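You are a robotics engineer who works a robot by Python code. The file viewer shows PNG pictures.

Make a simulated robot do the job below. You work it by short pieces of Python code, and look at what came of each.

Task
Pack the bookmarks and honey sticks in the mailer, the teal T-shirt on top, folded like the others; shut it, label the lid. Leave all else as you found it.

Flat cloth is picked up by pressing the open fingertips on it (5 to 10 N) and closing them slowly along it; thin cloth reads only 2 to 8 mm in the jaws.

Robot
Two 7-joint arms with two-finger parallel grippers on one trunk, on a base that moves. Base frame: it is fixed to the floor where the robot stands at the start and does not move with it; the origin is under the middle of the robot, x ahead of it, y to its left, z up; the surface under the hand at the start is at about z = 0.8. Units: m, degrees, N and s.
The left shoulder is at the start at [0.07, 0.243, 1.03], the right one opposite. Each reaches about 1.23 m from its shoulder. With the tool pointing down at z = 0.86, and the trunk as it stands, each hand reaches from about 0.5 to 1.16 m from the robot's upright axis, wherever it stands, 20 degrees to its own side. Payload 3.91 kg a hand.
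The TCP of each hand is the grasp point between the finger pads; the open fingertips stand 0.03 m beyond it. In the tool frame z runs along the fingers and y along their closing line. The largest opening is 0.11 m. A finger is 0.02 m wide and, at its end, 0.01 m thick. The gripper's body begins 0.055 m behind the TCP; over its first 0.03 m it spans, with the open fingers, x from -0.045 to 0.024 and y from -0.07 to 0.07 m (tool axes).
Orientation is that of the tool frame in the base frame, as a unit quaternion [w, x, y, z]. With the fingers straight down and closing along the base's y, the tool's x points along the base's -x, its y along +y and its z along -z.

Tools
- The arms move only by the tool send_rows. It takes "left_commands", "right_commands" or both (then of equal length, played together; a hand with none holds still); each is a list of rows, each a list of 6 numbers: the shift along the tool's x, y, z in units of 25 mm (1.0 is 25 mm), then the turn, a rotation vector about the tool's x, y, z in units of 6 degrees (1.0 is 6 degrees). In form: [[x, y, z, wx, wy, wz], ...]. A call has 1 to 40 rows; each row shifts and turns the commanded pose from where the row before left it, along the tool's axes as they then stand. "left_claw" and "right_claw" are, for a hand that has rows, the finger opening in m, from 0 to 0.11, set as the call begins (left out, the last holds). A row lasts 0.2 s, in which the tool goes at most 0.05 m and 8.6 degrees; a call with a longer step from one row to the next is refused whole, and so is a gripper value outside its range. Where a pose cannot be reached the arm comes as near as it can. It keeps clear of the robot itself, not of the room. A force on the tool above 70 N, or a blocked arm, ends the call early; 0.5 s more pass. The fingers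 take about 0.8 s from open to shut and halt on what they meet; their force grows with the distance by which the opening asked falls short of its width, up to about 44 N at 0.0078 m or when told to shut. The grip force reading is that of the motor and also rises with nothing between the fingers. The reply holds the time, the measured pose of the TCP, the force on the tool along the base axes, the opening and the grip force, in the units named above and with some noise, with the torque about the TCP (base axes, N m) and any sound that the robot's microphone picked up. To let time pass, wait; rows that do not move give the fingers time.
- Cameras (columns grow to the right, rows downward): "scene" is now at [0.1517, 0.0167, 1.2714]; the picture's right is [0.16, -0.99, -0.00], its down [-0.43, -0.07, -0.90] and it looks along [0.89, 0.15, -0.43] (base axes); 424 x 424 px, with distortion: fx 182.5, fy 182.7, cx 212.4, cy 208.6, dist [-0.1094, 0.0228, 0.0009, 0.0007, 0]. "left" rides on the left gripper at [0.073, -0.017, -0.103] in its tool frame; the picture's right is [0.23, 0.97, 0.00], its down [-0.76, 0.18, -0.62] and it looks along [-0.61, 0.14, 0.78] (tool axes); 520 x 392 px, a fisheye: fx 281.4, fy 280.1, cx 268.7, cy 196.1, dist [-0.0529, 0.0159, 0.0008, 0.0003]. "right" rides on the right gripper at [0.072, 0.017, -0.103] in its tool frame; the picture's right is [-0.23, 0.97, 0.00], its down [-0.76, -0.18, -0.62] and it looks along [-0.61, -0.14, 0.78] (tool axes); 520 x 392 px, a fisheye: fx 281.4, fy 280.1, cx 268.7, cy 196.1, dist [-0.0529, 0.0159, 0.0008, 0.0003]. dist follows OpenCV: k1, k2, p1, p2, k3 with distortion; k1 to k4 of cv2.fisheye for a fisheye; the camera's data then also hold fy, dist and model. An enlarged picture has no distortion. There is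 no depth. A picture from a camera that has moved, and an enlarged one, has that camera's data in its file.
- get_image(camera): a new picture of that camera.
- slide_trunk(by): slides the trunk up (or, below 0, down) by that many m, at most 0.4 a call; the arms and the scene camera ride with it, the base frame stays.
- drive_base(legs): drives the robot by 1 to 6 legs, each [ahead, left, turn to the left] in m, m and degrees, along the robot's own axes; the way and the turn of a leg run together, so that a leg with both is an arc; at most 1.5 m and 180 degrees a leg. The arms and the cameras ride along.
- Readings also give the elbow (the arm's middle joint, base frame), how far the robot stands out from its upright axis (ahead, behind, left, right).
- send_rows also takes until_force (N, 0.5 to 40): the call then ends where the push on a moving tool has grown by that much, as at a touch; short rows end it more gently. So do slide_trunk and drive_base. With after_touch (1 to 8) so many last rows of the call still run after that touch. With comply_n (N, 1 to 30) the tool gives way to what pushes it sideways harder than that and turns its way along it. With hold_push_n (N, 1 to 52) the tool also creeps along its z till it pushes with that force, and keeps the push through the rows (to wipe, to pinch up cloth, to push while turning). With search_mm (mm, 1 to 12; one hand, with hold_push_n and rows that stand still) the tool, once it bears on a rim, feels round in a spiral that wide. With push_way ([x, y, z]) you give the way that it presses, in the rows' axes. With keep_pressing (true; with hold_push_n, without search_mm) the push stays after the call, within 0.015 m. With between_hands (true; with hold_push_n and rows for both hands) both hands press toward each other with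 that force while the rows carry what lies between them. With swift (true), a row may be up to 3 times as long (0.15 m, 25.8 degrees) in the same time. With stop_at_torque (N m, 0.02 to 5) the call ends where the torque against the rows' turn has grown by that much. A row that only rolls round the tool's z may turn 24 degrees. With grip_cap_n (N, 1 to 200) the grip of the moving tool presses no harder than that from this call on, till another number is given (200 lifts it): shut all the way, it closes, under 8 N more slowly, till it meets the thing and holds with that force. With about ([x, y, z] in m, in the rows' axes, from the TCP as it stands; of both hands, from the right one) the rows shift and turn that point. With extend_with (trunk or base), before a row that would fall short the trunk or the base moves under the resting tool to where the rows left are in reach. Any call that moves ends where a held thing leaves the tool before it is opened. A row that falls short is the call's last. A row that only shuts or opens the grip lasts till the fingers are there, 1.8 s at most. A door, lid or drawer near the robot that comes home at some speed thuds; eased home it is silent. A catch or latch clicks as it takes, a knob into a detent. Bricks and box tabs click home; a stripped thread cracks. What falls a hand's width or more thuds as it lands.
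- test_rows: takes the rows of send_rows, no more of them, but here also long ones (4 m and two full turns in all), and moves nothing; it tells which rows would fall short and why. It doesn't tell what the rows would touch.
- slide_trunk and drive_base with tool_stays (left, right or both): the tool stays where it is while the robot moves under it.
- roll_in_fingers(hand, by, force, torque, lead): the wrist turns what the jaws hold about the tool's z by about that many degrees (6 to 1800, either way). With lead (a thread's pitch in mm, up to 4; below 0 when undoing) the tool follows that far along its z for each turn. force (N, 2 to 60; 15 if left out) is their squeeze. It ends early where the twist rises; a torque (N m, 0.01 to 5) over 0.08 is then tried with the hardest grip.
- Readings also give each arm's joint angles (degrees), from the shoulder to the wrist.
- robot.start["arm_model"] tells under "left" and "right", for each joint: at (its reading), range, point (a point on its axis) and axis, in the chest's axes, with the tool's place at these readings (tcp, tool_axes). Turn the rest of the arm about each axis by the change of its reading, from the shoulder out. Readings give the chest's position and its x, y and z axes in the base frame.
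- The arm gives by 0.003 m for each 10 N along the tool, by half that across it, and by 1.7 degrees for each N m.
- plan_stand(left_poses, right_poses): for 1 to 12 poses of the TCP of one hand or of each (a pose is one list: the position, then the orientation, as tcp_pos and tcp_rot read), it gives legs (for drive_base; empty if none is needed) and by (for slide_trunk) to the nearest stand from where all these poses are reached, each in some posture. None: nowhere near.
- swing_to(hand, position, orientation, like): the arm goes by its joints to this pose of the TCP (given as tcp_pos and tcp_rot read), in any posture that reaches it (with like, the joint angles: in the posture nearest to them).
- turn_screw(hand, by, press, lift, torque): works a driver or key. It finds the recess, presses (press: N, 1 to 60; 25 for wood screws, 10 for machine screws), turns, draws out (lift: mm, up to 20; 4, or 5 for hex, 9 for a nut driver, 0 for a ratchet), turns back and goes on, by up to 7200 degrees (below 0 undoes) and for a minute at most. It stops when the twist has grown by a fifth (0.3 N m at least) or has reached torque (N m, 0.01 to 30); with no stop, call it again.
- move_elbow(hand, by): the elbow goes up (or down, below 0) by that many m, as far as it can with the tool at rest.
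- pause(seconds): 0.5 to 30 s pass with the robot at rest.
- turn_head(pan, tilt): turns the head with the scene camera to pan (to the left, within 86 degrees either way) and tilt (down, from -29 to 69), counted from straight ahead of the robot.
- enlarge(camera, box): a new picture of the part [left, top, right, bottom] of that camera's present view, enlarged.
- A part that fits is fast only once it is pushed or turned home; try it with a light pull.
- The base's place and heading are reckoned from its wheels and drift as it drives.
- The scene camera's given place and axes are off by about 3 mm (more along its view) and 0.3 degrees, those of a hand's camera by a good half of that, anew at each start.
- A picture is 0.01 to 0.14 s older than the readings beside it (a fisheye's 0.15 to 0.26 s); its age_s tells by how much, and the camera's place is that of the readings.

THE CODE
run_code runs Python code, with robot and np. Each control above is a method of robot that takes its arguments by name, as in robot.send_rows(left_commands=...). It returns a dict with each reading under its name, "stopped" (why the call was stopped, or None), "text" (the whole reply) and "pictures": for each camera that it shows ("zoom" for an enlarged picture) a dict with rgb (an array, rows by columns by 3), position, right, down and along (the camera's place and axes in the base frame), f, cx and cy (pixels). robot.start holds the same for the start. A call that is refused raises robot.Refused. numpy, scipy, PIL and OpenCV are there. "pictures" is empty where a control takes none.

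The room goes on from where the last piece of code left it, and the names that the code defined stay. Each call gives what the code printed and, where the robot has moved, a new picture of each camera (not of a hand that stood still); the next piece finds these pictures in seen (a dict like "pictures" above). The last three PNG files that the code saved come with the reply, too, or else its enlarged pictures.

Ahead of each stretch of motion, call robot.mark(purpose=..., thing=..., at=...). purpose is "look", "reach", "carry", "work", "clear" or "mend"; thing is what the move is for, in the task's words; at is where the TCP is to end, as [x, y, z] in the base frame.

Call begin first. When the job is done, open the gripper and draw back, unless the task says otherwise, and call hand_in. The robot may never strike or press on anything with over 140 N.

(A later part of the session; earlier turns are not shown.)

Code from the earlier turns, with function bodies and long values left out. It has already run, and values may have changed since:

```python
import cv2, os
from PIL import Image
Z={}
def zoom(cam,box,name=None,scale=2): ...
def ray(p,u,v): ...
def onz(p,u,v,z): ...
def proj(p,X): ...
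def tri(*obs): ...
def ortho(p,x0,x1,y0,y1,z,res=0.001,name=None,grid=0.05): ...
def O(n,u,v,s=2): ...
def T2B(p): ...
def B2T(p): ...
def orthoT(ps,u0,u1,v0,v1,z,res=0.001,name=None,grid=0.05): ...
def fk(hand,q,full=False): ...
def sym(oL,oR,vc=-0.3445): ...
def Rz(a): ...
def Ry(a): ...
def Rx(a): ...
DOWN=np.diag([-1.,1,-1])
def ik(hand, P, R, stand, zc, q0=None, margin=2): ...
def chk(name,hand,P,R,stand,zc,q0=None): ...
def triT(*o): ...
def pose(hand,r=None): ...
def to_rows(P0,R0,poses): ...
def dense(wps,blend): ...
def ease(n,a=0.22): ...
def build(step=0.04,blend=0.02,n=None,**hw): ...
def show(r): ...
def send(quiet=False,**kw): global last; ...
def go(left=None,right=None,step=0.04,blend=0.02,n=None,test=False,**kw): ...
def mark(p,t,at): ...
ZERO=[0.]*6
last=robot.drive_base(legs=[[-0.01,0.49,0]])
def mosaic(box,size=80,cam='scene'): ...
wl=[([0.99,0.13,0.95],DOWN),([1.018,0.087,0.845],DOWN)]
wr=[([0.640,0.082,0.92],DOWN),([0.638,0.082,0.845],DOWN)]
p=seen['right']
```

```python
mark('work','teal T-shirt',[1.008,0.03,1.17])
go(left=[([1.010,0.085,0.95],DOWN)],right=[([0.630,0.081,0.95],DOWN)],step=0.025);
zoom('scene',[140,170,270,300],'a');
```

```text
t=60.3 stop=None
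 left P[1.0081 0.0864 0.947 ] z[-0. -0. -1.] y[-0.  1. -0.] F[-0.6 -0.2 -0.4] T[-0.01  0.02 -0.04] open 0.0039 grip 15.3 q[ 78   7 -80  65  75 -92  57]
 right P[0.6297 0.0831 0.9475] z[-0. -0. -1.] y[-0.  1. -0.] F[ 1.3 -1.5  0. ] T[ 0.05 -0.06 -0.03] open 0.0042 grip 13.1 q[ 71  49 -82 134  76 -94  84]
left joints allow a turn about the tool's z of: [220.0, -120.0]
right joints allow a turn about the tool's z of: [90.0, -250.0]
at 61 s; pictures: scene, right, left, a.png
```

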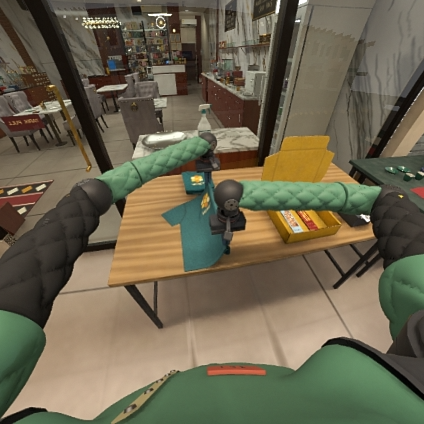

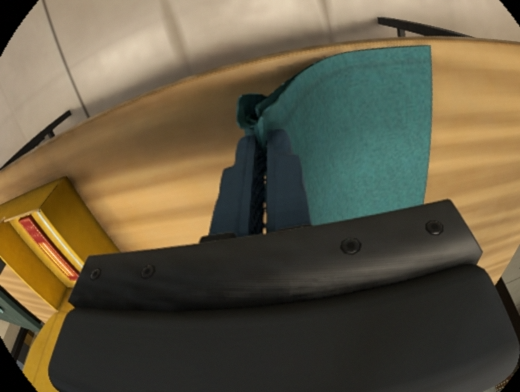

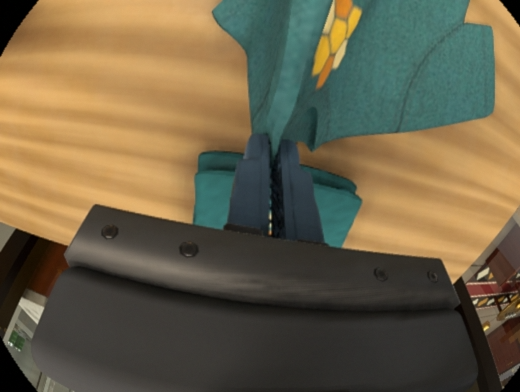

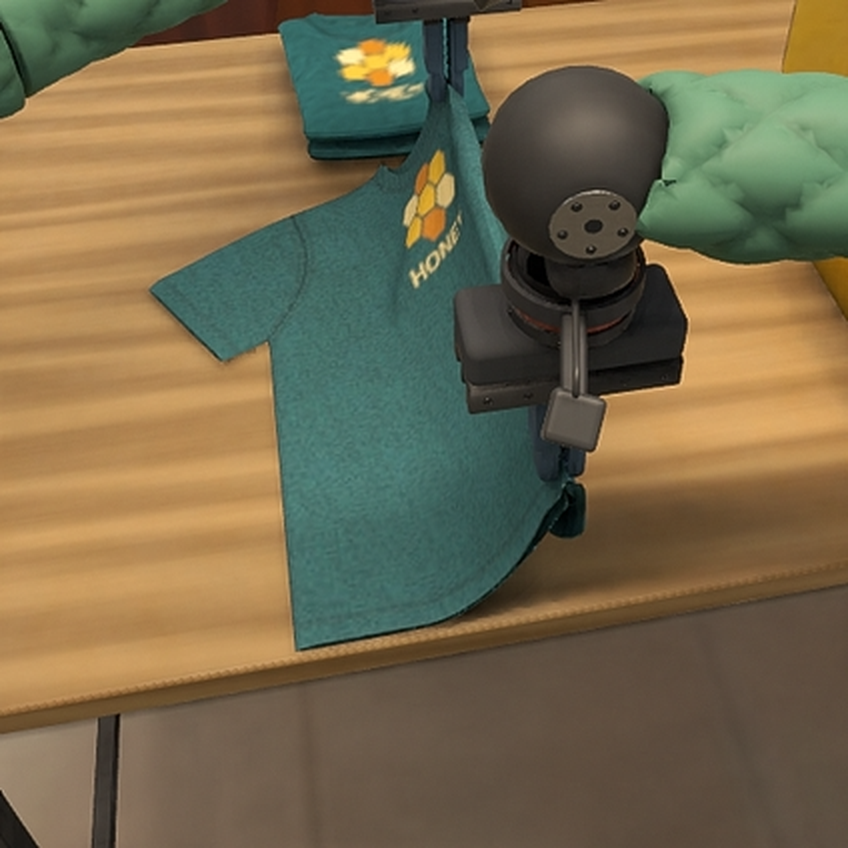

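```python
zoom('scene',[205,235,245,275],'a');
zoom('right',[215,50,325,160],'b');
zoom('left',[200,0,370,170],'c');
```

```text
at 61 s; pictures: a.png, b.png, c.png
```

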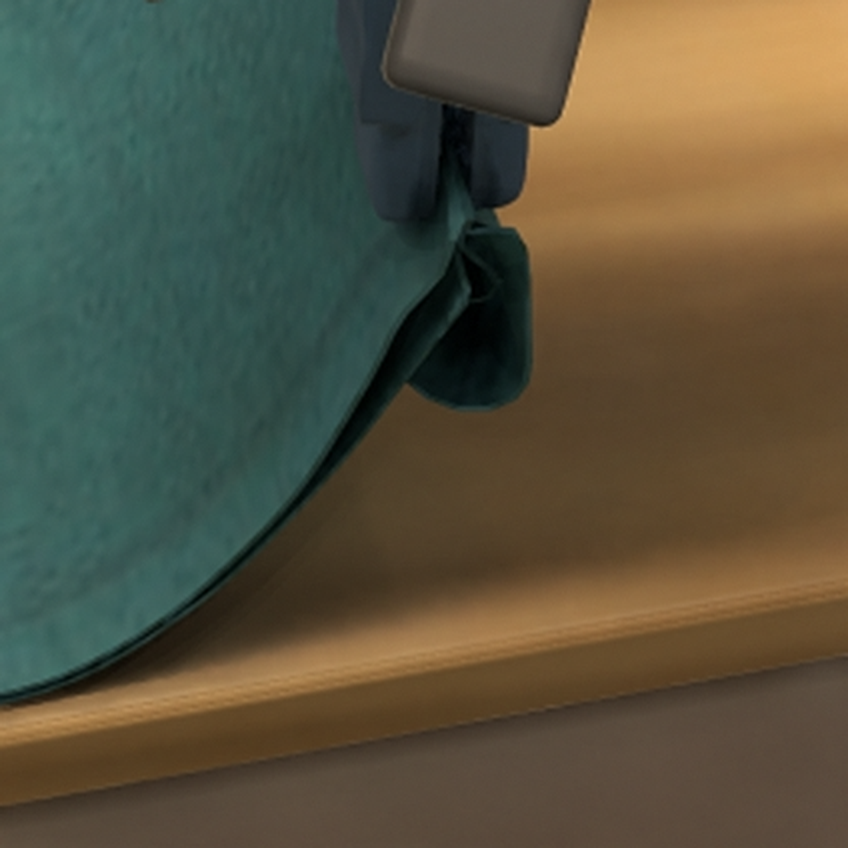

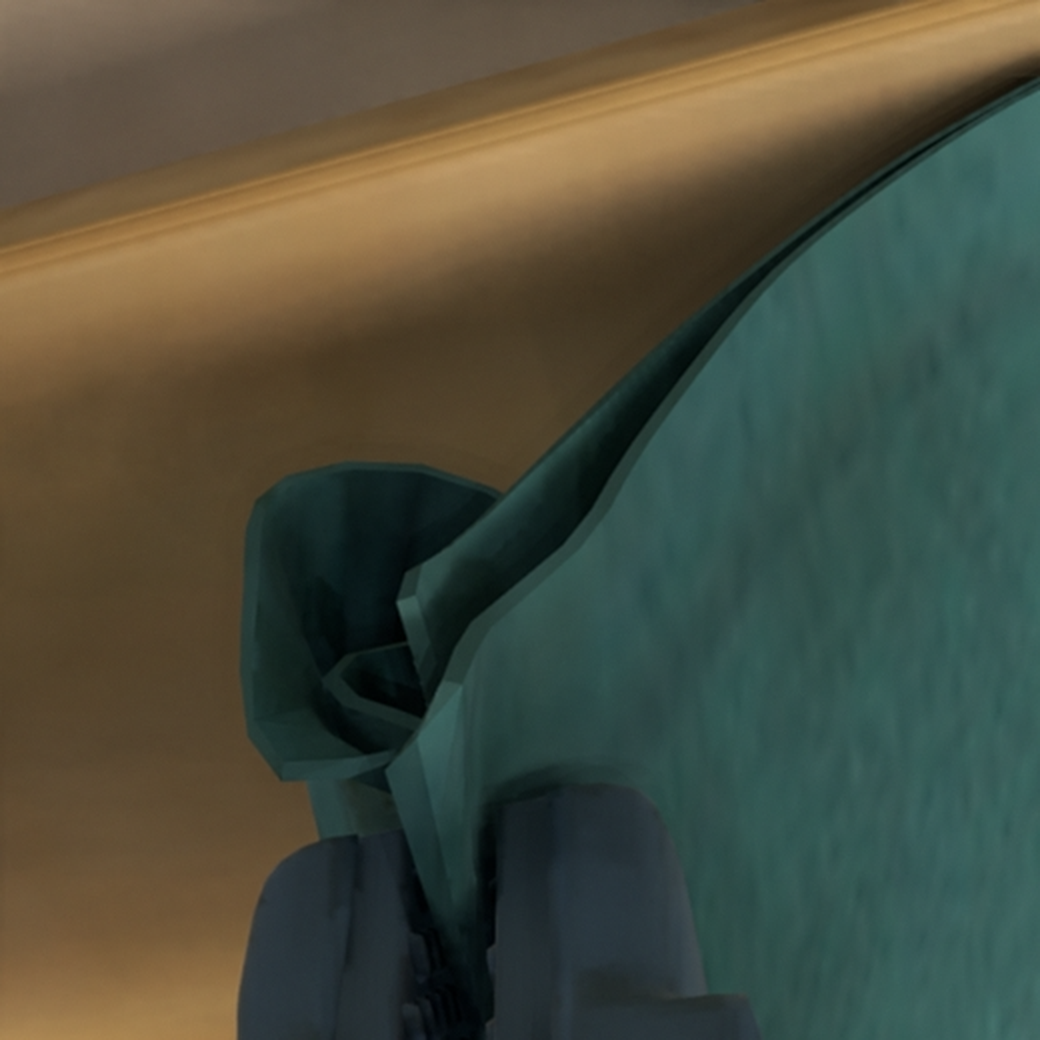

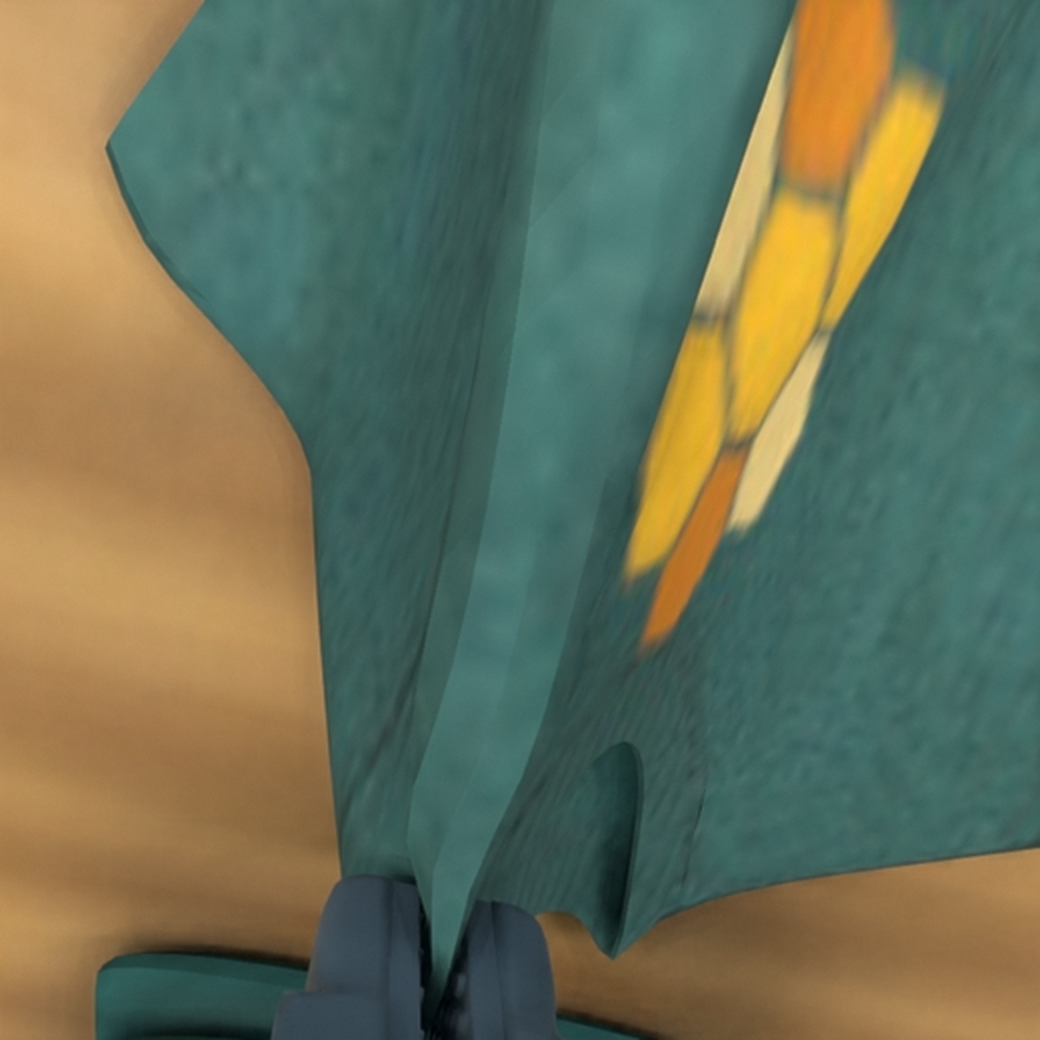

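```python
wl=[([1.010,0.03,1.175],DOWN)];wr=[([0.629,0.03,1.175],DOWN)]
go(left=wl,right=wr,test=True)
go(left=wl,right=wr,step=0.025);
zoom('scene',[160,140,290,270],'a');
```

```text
8 rows every row is in reach
t=63.6 stop=None
 left P[1.0107 0.0319 1.1748] z[-0. -0. -1.] y[-0.  1. -0.] F[-1.1 -0.1  0.3] T[-0.01 -0.01 -0.03] open 0.0039 grip 16.0 q[  91    0  -74   58   82 -104   58]
 right P[0.6294 0.031  1.175 ] z[-0. -0. -1.] y[ 0.01  1.   -0.  ] F[ 1.3 -0.5 -0.8] T[-0.   -0.01  0.  ] open 0.0042 grip 12.8 q[  89   54  -71  134  102 -104   82]
left joints allow a turn about the tool's z of: [220.0, -120.0]
right joints allow a turn about the tool's z of: [90.0, -250.0]
at 64 s; pictures: scene, right, left, a.png
```

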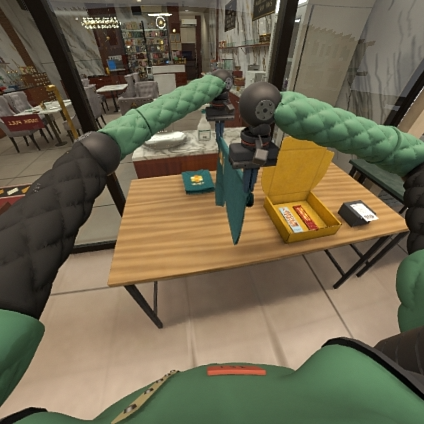

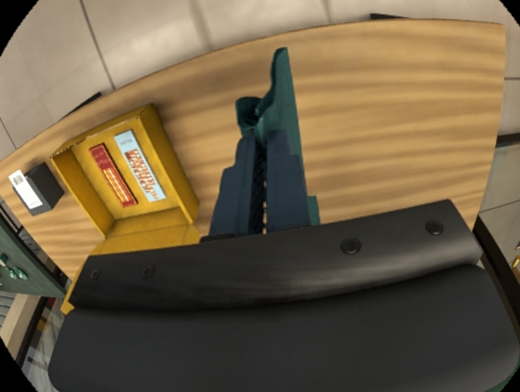

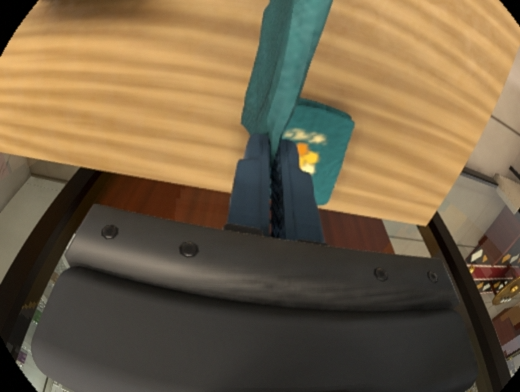

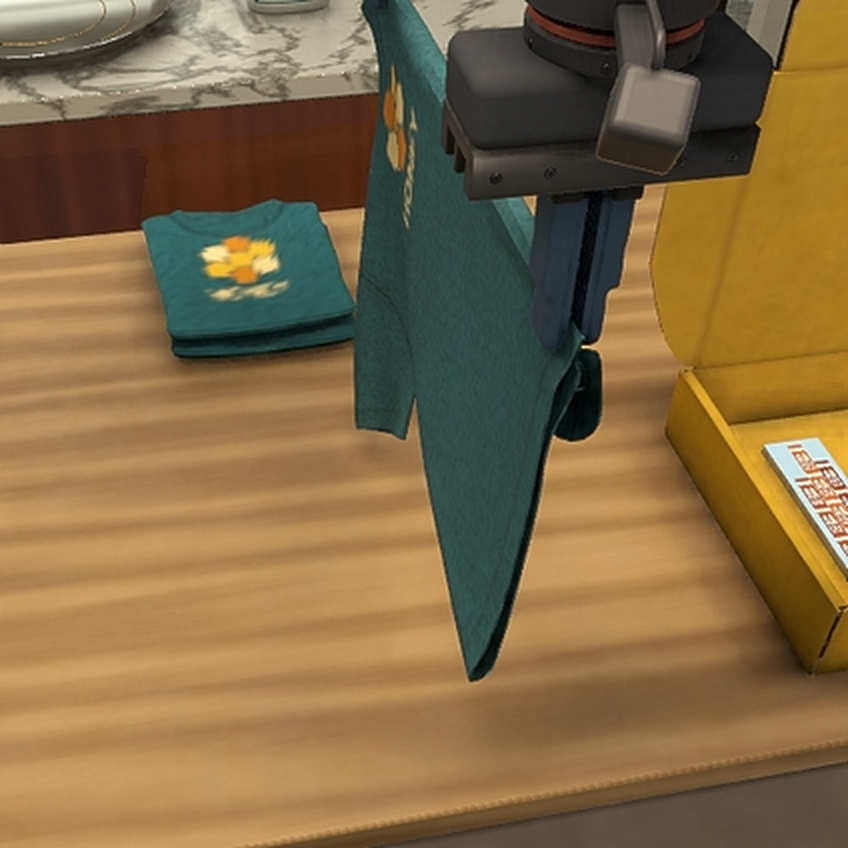

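```python
import time
fs=sorted(os.listdir('pics'));print(fs[-24:])
try:
    import numba; print('numba')
except Exception as e: print(e)
def onu(p,a,b,u):
    o,d=[B2T(x) for x in ray(p,a,b)]; return o+d*(u-o[0])/d[0]
def onv(p,a,b,v):
    o,d=[B2T(x) for x in ray(p,a,b)]; return o+d*(v-o[1])/d[1]
print('hem corner',triT(O('a',475,680),(seen['right'],281,48)))
print('flap loop bottom',onu(*O('a',578,440),0.607))
for px in [(357,428),(405,438),(415,393)]: print(onv(*O('a',*px),0.035))
# earlier picture at the low lift: same head pose, zoom box [140,170,270,300]
Z['a0']=robot.enlarge(camera='scene',box=[140,170,270,300])['pictures']['zoom']
for px in [(297,650),(380,636),(440,622),(470,607),(500,582),(530,545),(548,512),(565,482)]: print(onu(*O('a0',*px),0.607))
print(B2T(onz(*O('a0',297,650),0.802)),B2T(onz(*O('a0',150,291),0.802)))
zoom('scene',[205,180,265,250],'b');
```

```text
['071_scene.json', '071_scene.png', '073_zoom.json', '073_zoom.png', '074_left.json', '074_left.png', '074_right.json', '074_right.png', '074_scene.json', '074_scene.png', '075_zoom.json', '075_zoom.png', '076_zoom.json', '076_zoom.png', '077_zoom.json', '077_zoom.png', '080_zoom.json', '080_zoom.png', '081_left.json', '081_left.png', '081_right.json', '081_right.png', '081_scene.json', '081_scene.png']
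No module named 'numba'
hem corner (array([0.6123, 0.0548, 0.9177]), [0.0036, 0.0036])
flap loop bottom [0.607  0.0262 1.1014]
[1.085  0.035  0.6929]
[0.8903 0.035  0.8525]
[0.8674 0.035  0.9168]
[0.607  0.247  0.7972]
[0.607  0.1958 0.7976]
[0.607  0.158  0.8027]
[0.607  0.1391 0.8147]
[0.607  0.1206 0.8378]
[0.607  0.1032 0.873 ]
[0.607  0.0937 0.9038]
[0.607  0.0852 0.9302]
[0.6043 0.2467 0.802 ] [0.9378 0.3445 0.802 ]
at 65 s; pictures: b.png
```

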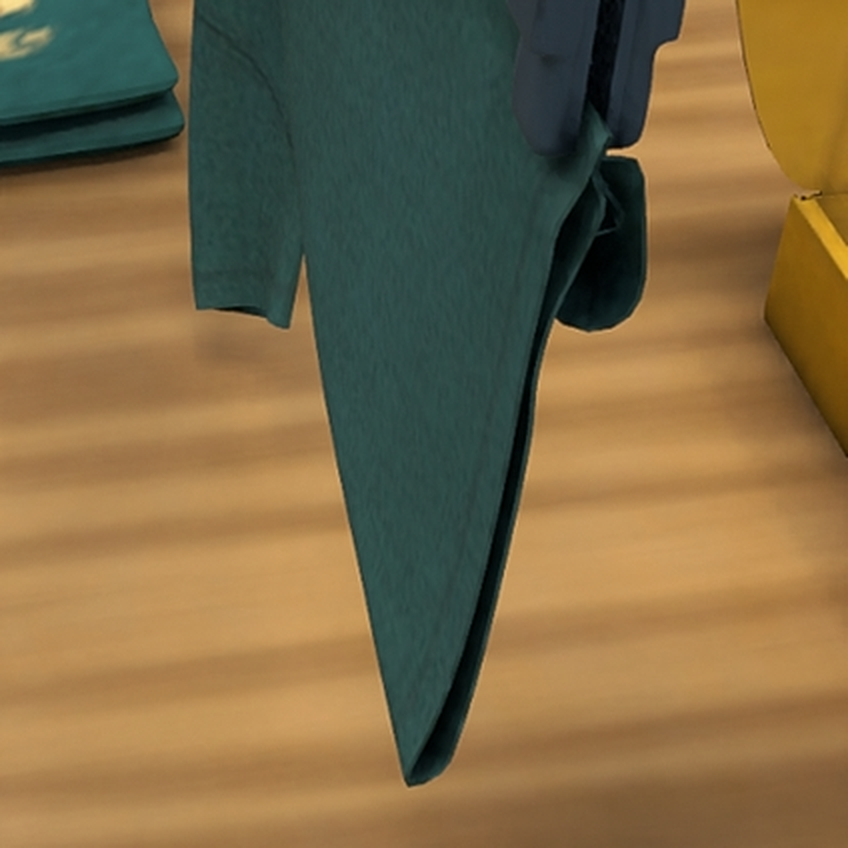

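```python
def sim2d(path,L=0.228,c=0.018,mu=0.3,muc=0.5,N=38,x0=None,speed=0.15,dt=1e-4,ang0=0):
    # path: list of (v,h,angle of fingers from straight down towards +v); returns shapes at the waypoints
    ds=L/N; g=9.81; B=g*c**3
    v0,h0,a0=path[0]
    x=np.stack([np.full(N+2,v0),h0-(np.arange(N+2)-1)*ds],1) if x0 is None else x0.copy()
    vel=np.zeros_like(x); out=[]; ks=0.4/dt**2*0.5; kc=ks*0.3
    I,J=np.triu_indices(N+2,4)
    for A,Bp in zip(path[:-1],path[1:]):
        A=np.array(A,float);Bp=np.array(Bp,float); n=int(max(np.hypot(*(Bp-A)[:2]),0.03)/speed/dt)
        for k in range(n):
            p=A+(Bp-A)*(k+1)/n; a=np.radians(p[2])
            e=np.diff(x,axis=0); l=np.hypot(e[:,0],e[:,1]); t=e/l[:,None]
            f=np.zeros_like(x); f[:,1]-=g
            T=(ks*(l-ds)+600*np.sum(np.diff(vel,axis=0)*t,1))[:,None]*t; f[:-1]+=T; f[1:]-=T
            th=np.arctan2(t[:-1,0]*t[1:,1]-t[:-1,1]*t[1:,0],np.sum(t[:-1]*t[1:],1)); M=B*th/ds**3
            nn=np.stack([-t[:,1],t[:,0]],1)
            f[:-2]-=M[:,None]*nn[:-1]; f[1:-1]+=M[:,None]*(nn[:-1]+nn[1:]); f[2:]-=M[:,None]*nn[1:]
            if k%50==0:
                d=x[I]-x[J]; m=np.hypot(d[:,0],d[:,1])<0.012; Ii,Jj=I[m],J[m]
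            if len(Ii):
                d=x[Ii]-x[Jj]; dl=np.hypot(d[:,0],d[:,1]); fn=np.maximum(0.008-dl,0)*2e4
                F=fn[:,None]*np.array([0,1.])*np.sign(d[:,1:2]); F[:,0]-=muc*fn*np.tanh((vel[Ii,0]-vel[Jj,0])/0.005)
                np.add.at(f,Ii,F); np.add.at(f,Jj,-F)
            vel+=dt*(f-6*vel)
            pen=x[:,1]+dt*vel[:,1]<0
            dv=np.where(pen,-x[:,1]/dt-vel[:,1],0); vel[:,1]+=dv
            vel[:,0]-=np.sign(vel[:,0])*np.minimum(abs(vel[:,0]),mu*dv)
            x+=dt*vel
            x[1]=p[:2]; x[0]=p[:2]-ds*np.array([np.sin(a),-np.cos(a)]); vel[:2]=0
        out.append(x.copy())
    return out
def plot(shapes,name,v0=-0.05,v1=0.45,pts=None):
    s=2000; ims=[]
    for grp in shapes:
        im=np.full((int(0.26*s),int((v1-v0)*s),3),255,np.uint8)
        for v in np.arange(np.ceil(v0/0.05)*0.05,v1,0.05): cv2.line(im,(int((v1-v)*s),0),(int((v1-v)*s),im.shape[0]),(220,220,220),1); cv2.putText(im,'%.2f'%v,(int((v1-v)*s),12),0,0.4,(0,0,0))
        for i,x in enumerate(grp):
            col=tuple(int(a) for a in cv2.applyColorMap(np.uint8([[i*255//max(len(grp)-1,1)]]),cv2.COLORMAP_JET)[0,0]*0.8)
            cv2.polylines(im,[np.int32(np.c_[(v1-x[:,0])*s,im.shape[0]-10-x[:,1]*s])],False,col,2)
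        if pts is not None:
            for a,b in pts: cv2.circle(im,(int((v1-a)*s),int(im.shape[0]-10-b*s)),4,(0,0,0),-1)
        ims.append(im)
    Image.fromarray(np.vstack(ims)).save(name+'.png')
t0=time.time()
obs=[(0.247,0),(0.1958,0),(0.158,0.005),(0.139,0.017),(0.1206,0.04),(0.1032,0.075),(0.0937,0.106)]
res=[]
for c,mu in[(0.012,0.3),(0.02,0.3),(0.02,0.1),(0.028,0.1),(0.028,0.3)]:
    o=sim2d([(0.0,0.23,0),(0.0,0.225,-20),(-0.17,0.118,0),(-0.25,0.118,0),(-0.25,0.118,0)],c=c,mu=mu,speed=0.3)[-1]; o[:,0]+=0.25+0.086; res.append(o); print(c,mu,o[-1])
plot([res],'a',0,0.35,obs); print(time.time()-t0)
```

```text
0.012 0.3 [0.2229 0.    ]
0.02 0.3 [0.2246 0.    ]
0.02 0.1 [0.2136 0.0168]
0.028 0.1 [ 0.1028 -0.    ]
0.028 0.3 [ 0.2263 -0.    ]
6.218650817871094
at 65 s; pictures: a.png
```

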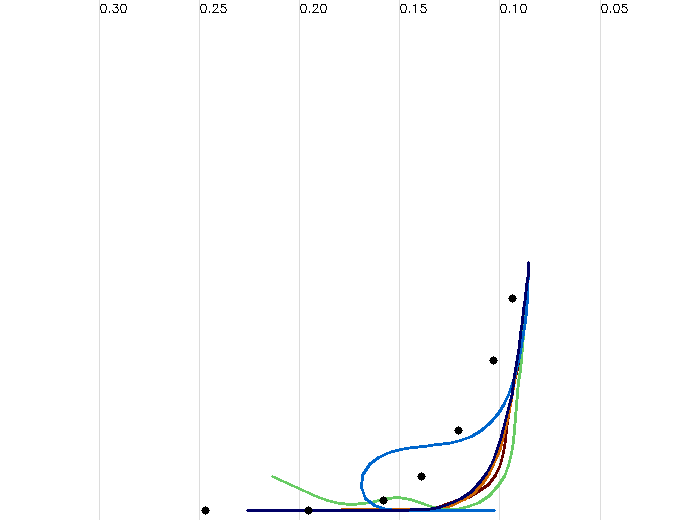

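```python
res=[];N=38;L=0.228;ds=L/N
for c,mu in[(0.012,0.4),(0.012,0.7),(0.02,0.4),(0.02,0.7),(0.03,0.3),(0.03,0.5),(0.04,0.3)]:
    x0=np.stack([0.086+(np.arange(N+2)-1)*ds,np.zeros(N+2)],1)
    o=sim2d([(0.086,0.0,90),(0.086,0.04,0),(0.086,0.118,0),(0.086,0.118,0)],c=c,mu=mu,speed=0.06,x0=x0)[-1]; res.append(o); print(c,mu,o[-1],[round(float(np.min(np.hypot(*(o-np.array(p)).T))),4) for p in obs])
plot([res],'a',0,0.35,obs)
```

```text
0.012 0.4 [0.2378 0.    ] [0.0092, 0.0, 0.0053, 0.0107, 0.0103, 0.0068, 0.0054]
0.012 0.7 [0.2459 0.    ] [0.0011, 0.0021, 0.002, 0.0027, 0.003, 0.0032, 0.0046]
0.02 0.4 [0.2383 0.    ] [0.0087, 0.0005, 0.0053, 0.0097, 0.0108, 0.0076, 0.006]
0.02 0.7 [0.2459 0.    ] [0.0011, 0.002, 0.0017, 0.0029, 0.0038, 0.0039, 0.0053]
0.03 0.3 [0.2363 0.    ] [0.0107, 0.0015, 0.0045, 0.0106, 0.0135, 0.0101, 0.0067]
0.03 0.5 [0.2422 0.    ] [0.0048, 0.0016, 0.0025, 0.0052, 0.008, 0.007, 0.0062]
0.04 0.3 [0.2386 0.    ] [0.0084, 0.0008, 0.004, 0.008, 0.0118, 0.0104, 0.0069]
at 65 s; pictures: a.png
```

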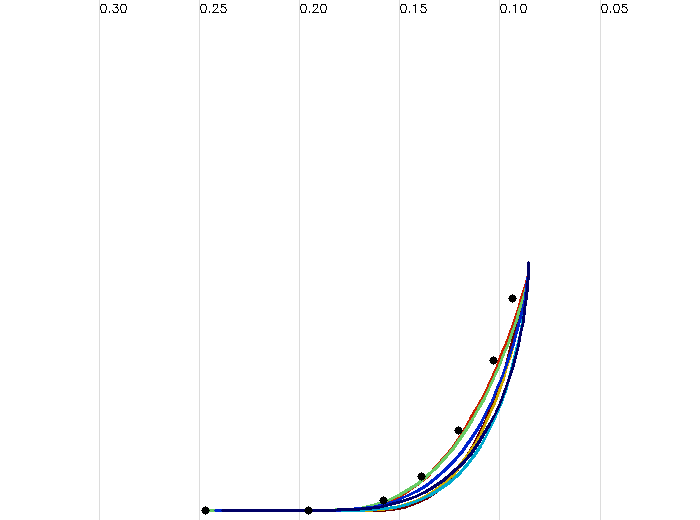

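```python
def interp(pts,k=1):
    return pts
groups=[]
path=[(0.10,0.232,0),(0.20,0.20,0),(0.34,0.14,0),(0.375,0.135,0),(0.345,0.14,5),(0.31,0.125,15),(0.28,0.10,25),(0.25,0.07,35),(0.225,0.04,40),(0.20,0.015,45),(0.19,0.008,45)]
for c,mu in[(0.015,0.65),(0.025,0.65),(0.025,0.45),(0.033,0.6)]:
    o=sim2d(path,c=c,mu=mu,speed=0.08); groups.append(o[2:]); x=o[-1]; print(c,mu,'edge',o[2][-1],x[-1],'fold',x[:,0].max(),'foot',x[:,0].max()-x[-1,0],'h',x[:,1].max())
plot(groups[:2],'a',0.1,0.45);plot(groups[2:],'b',0.1,0.45)
```

```text
0.015 0.65 edge [0.2279 0.    ] [0.2338 0.    ] fold 0.3212973965876087 foot 0.08744879660047156 h 0.014099158000295356
0.025 0.65 edge [0.2276 0.    ] [0.2331 0.    ] fold 0.3173013556968498 foot 0.08422930309704477 h 0.023661721380581265
0.025 0.45 edge [0.2317 0.    ] [0.2383 0.    ] fold 0.3192383477887984 foot 0.0809594874526309 h 0.023866842933786724
0.033 0.6 edge [0.2278 0.    ] [0.233 0.   ] fold 0.3136646916411861 foot 0.08066238238469228 h 0.03083633372639801
at 65 s; pictures: a.png, b.png
```

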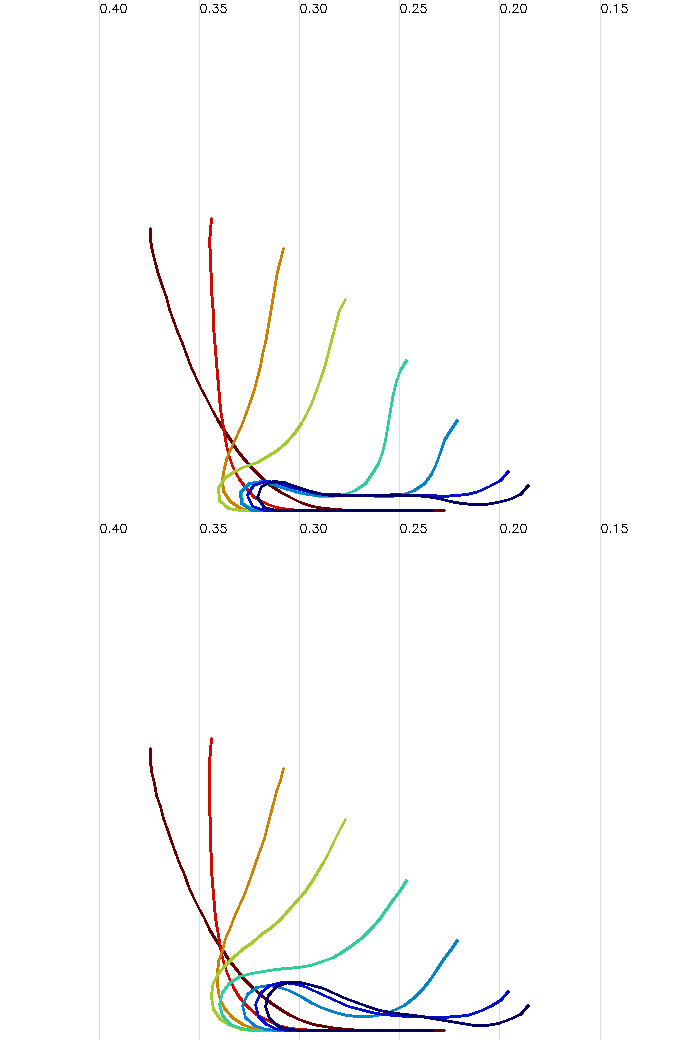

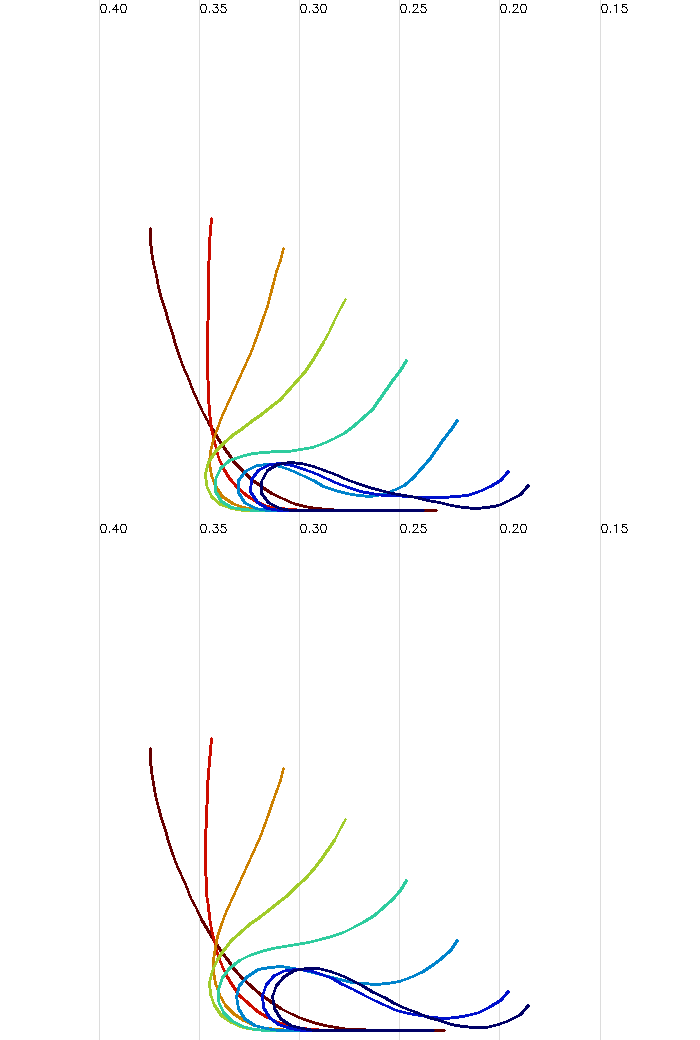

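```python
path=[(0.10,0.232,0),(0.25,0.20,0),(0.37,0.155,0),(0.41,0.15,0),(0.375,0.16,5),(0.33,0.145,15),(0.29,0.115,25),(0.255,0.078,35),(0.228,0.042,40),(0.205,0.02,40),(0.19,0.016,40)]
groups=[]
for c,mu in[(0.015,0.65),(0.028,0.55)]:
    o=sim2d(path,c=c,mu=mu,speed=0.08); groups.append(o[2:]); x=o[-1]; print(c,mu,'edge',o[2][-1],x[-1],'fold',x[:,0].max(),'foot',x[:,0].max()-x[-1,0],'h',x[:,1].max())
plot(groups,'a',0.1,0.45)
def tipw(u,v,h,a):
    R=Rx(a)@DOWN; return (np.array([u,v,0.80+h])-0.03*R[:,2],R)
s2=(0.094,0.22,0)
chk('l end','left',*tipw(1.01,0.19,0.016,40),s2,1.24,last['left_joint angles']);chk('r end','right',*tipw(0.63,0.19,0.016,40),s2,1.24,last['right_joint angles']);chk('r max','right',*tipw(0.63,0.41,0.15,0),s2,1.24,last['right_joint angles'])
ph1=[(0.10,0.31,0),(0.25,0.21,0),(0.37,0.155,0),(0.41,0.15,0)]
wl=[tipw(1.0107,*p) for p in ph1]; wr=[tipw(0.6294,*p) for p in ph1]
go(left=wl,right=wr,step=0.024,test=True)
```

```text
0.015 0.65 edge [0.2784 0.    ] [0.2867 0.    ] fold 0.3454326181896466 foot 0.05877893035009596 h 0.02059626665871387
0.028 0.55 edge [ 0.279 -0.   ] [ 0.2867 -0.    ] fold 0.34071432164011883 foot 0.05404978457499027 h 0.025676307708967342
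l end left q [  77.   -2. -101.   50.   64. -106.   53.] err 0.000 0.0 elbow [0.69 0.41 1.12]
r end right q [ 52.  51. -80. 126.  73. -50.  69.] err 0.000 0.0 elbow [ 0.46 -0.42  1.02]
r max right q [ 78.  10. -87. 113.  80. -95. 101.] err 0.000 0.0 elbow [ 0.69 -0.09  1.13]
22 rows every row is in reach
at 65 s; pictures: scene, a.png
```

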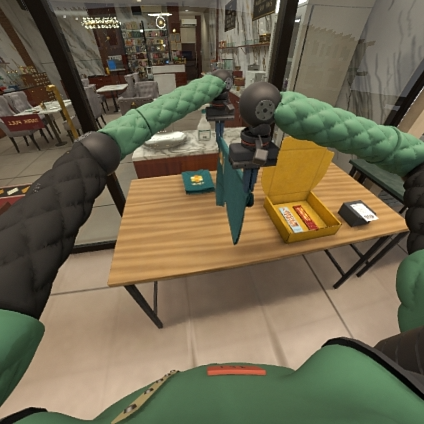

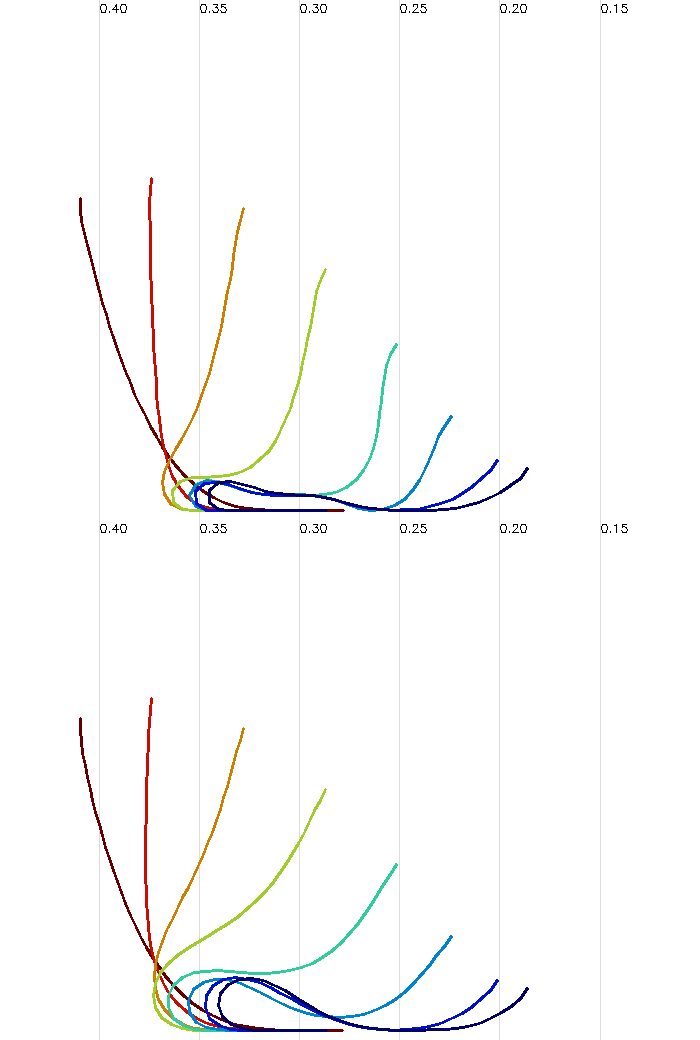

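```python
mark('work','teal T-shirt',[1.01,0.41,0.98])
go(left=wl,right=wr,step=0.024);
zoom('scene',[110,160,240,290],'a');
```

```text
t=70.0 stop=None
 left P[1.0112 0.4112 0.9778] z[-0. -0. -1.] y[-0.  1. -0.] F[-0.7  0.2  0.3] T[0.   0.04 0.01] open 0.0039 grip 16.2 q[ 77  34 -76  81  78 -95  45]
 right P[0.629  0.4099 0.9806] z[ 0.  0. -1.] y[-0.  1.  0.] F[ 0.8 -0.2 -0.1] T[-0.02 -0.07  0.03] open 0.0042 grip 12.7 q[ 79  11 -87 115  80 -95 103]
left joints allow a turn about the tool's z of: [210.0, -130.0]
right joints allow a turn about the tool's z of: [70.0, -270.0]
at 70 s; pictures: scene, right, left, a.png
```

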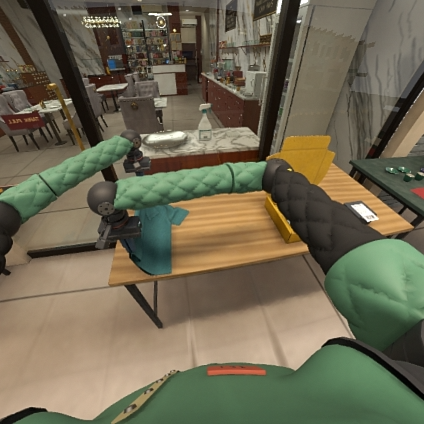

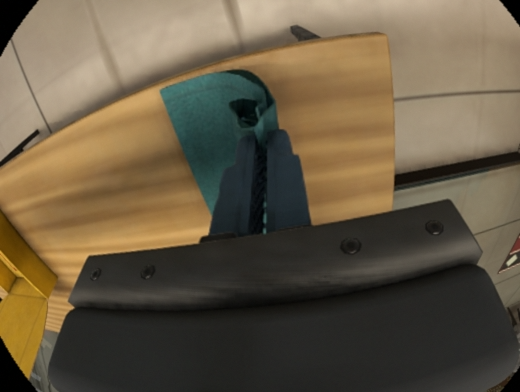

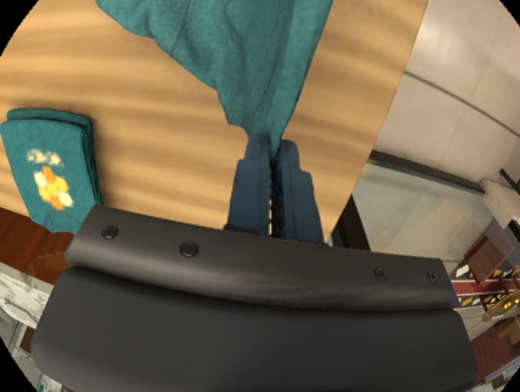

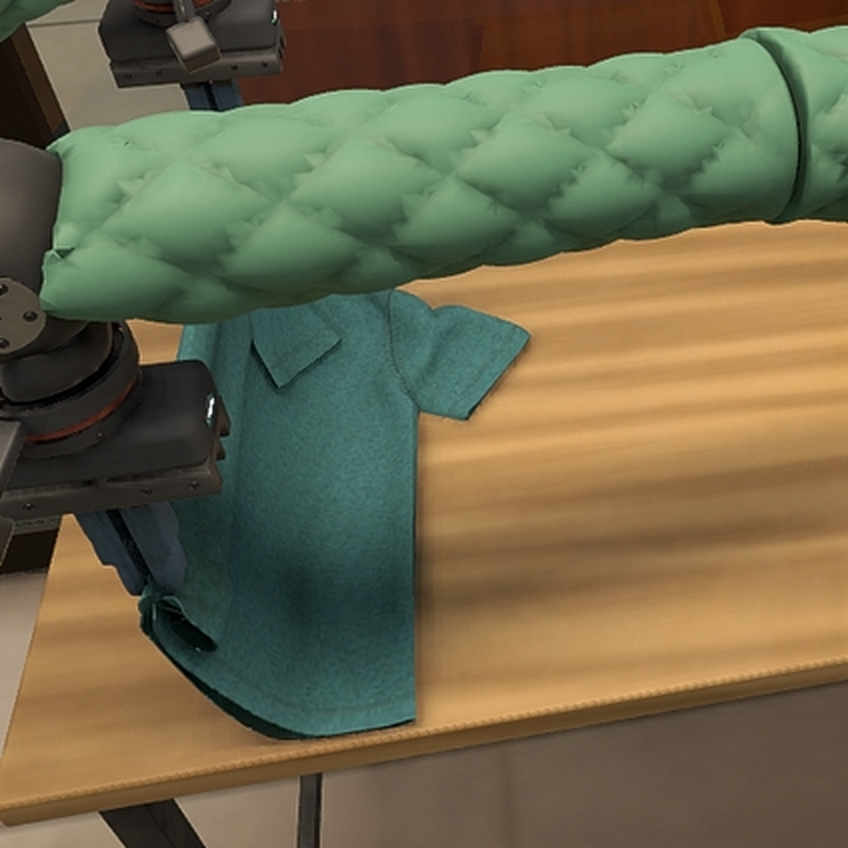

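```python
for px in [(416,721),(416,560),(418,408),(529,335),(468,419),(395,290)]: print(B2T(onz(*O('a',*px),0.803)))
print(B2T(onz(seen['right'],160,90,0.803)))
zoom('left',[90,0,340,190],'b');
zoom('scene',[145,195,195,245],'c');
```

```text
[0.6056 0.3004 0.803 ]
[0.7245 0.2992 0.803 ]
[0.8675 0.2961 0.803 ]
[0.9351 0.2044 0.803 ]
[0.8492 0.2584 0.803 ]
[1.0116 0.3141 0.803 ]
[0.6047 0.2948 0.803 ]
at 70 s; pictures: b.png, c.png
```

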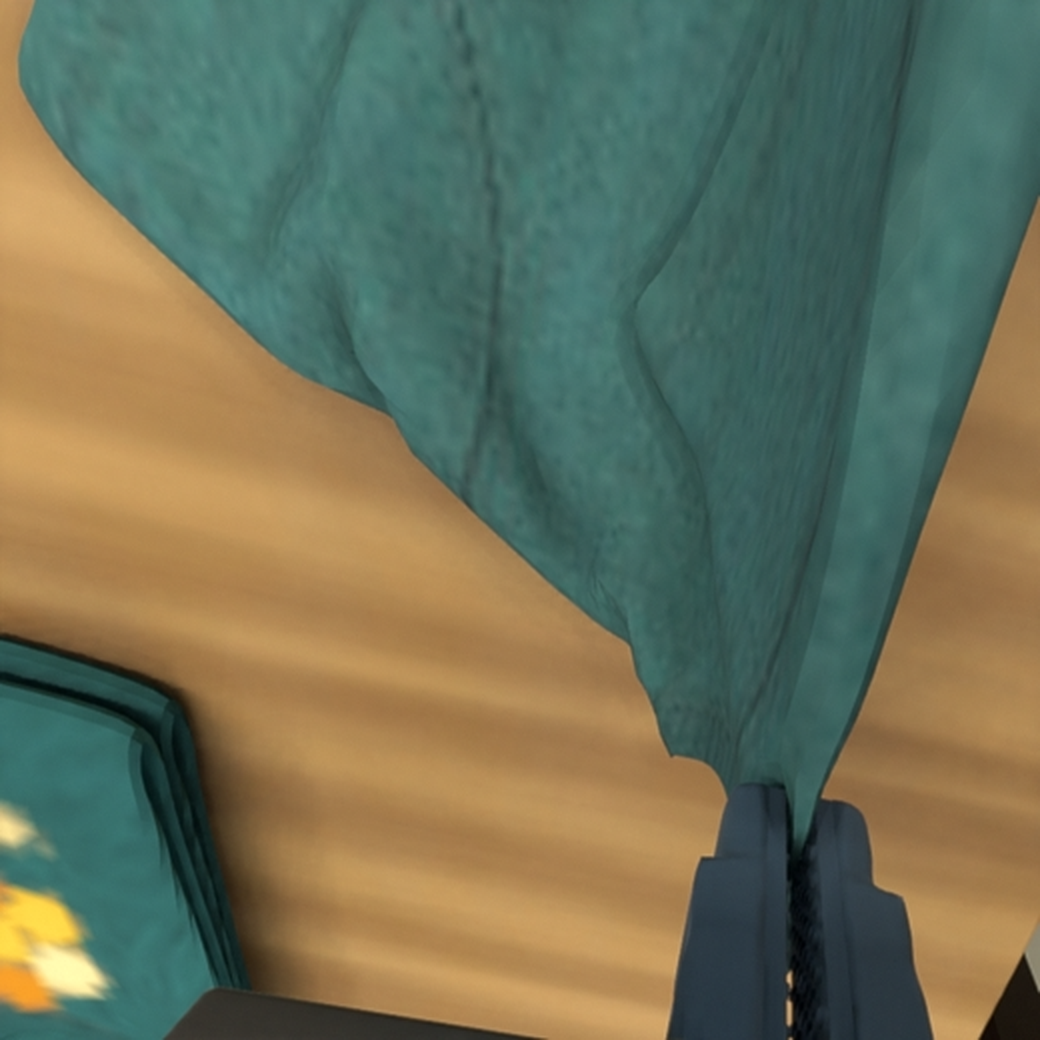

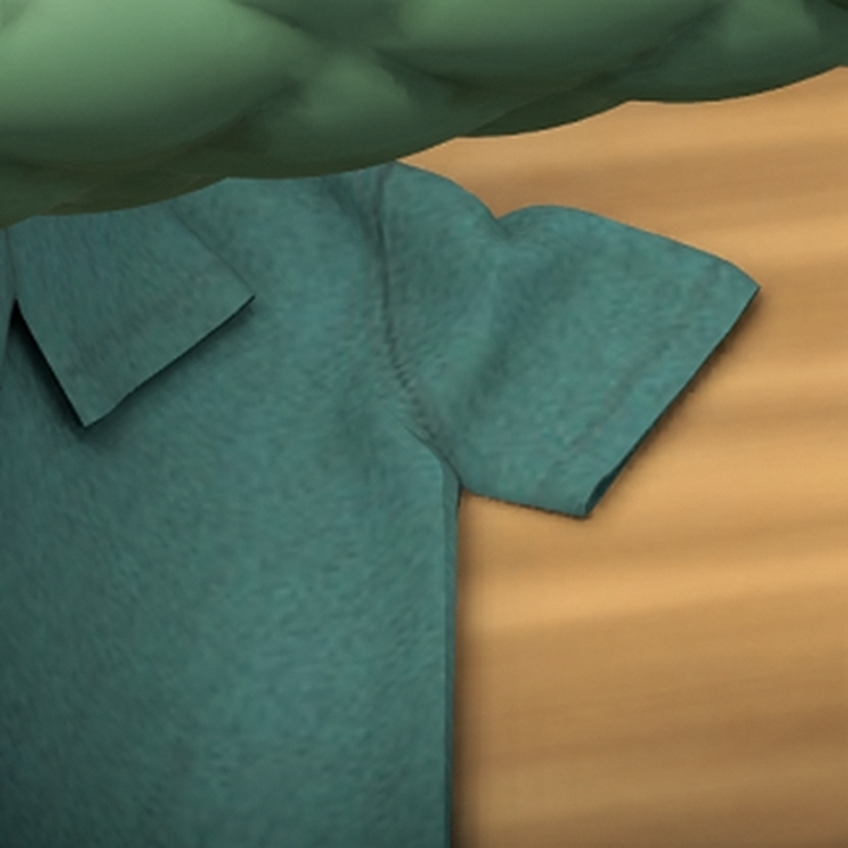

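```python
ph2=[(0.385,0.162,5),(0.345,0.148,15),(0.305,0.118,25),(0.272,0.08,35)]
wl=[tipw(1.0107,*p) for p in ph2]; wr=[tipw(0.6294,*p) for p in ph2]
mark('work','teal T-shirt',tipw(1.01,0.213,0.016,40)[0])
go(left=wl,right=wr,step=0.02,blend=0.012,test=True)
go(left=wl,right=wr,step=0.02,blend=0.012);
zoom('scene',[120,180,230,290],'a');
```

```text
13 rows every row is in reach
t=74.0 stop=None
 left P[1.0108 0.2537 0.9041] z[ 0.    0.57 -0.82] y[-0.    0.82  0.57] F[-2.7  0.9 -0.2] T[-0.05  0.01  0.01] open 0.0037 grip 15.8 q[  85   11 -101   68   70 -106   56]
 right P[0.6281 0.2533 0.904 ] z[ 0.    0.57 -0.82] y[-0.    0.82  0.57] F[ 0.3 -0.3  0.2] T[-0.    0.03 -0.03] open 0.0041 grip 12.3 q[ 61  41 -80 130  69 -61  85]
left joints allow a turn about the tool's z of: [220.0, -120.0]
right joints allow a turn about the tool's z of: [120.0, -340.0]
at 74 s; pictures: scene, right, left, a.png
```

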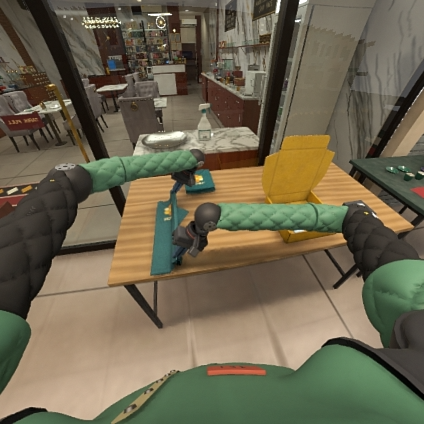

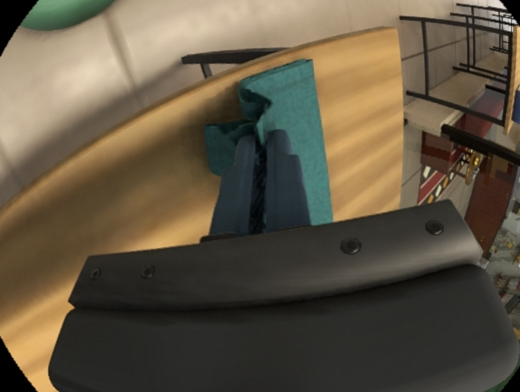

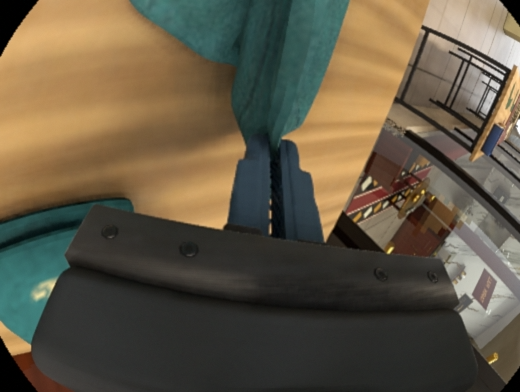

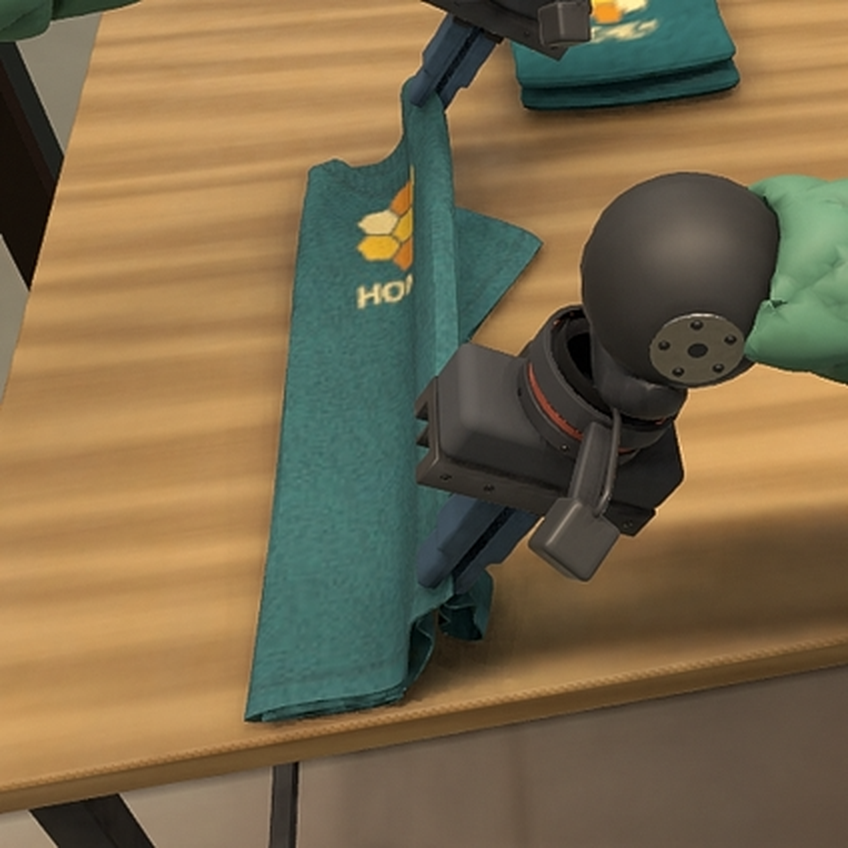

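```python
for px in [(246,720),(270,540),(290,350),(310,172),(340,160),(542,243),(403,697)]: print(B2T(onz(*O('a',*px),0.806)))
print('print',[B2T(onz(*O('a',*px),0.808)) for px in[(358,298),(357,245)]])
print('flap',[onu(*O('a',*px),0.607) for px in[(480,640),(440,635),(445,605),(488,575)]])
zoom('scene',[148,240,190,282],'b');
zoom('right',[190,45,330,185],'c');
zoom('left',[120,0,360,170],'d');
```

```text
[0.6078 0.3788 0.806 ]
[0.7151 0.3738 0.806 ]
[0.8596 0.3706 0.806 ]
[1.0367 0.3656 0.806 ]
[1.0469 0.3443 0.806 ]
[0.9309 0.2034 0.806 ]
[0.6064 0.3007 0.806 ]
print [array([0.8971, 0.3281, 0.808 ]), array([0.9492, 0.3297, 0.808 ])]
flap [array([0.607 , 0.2567, 0.8473]), array([0.607 , 0.2749, 0.8575]), array([0.607 , 0.269 , 0.8829]), array([0.607 , 0.2465, 0.9024])]
at 74 s; pictures: b.png, c.png, d.png
```

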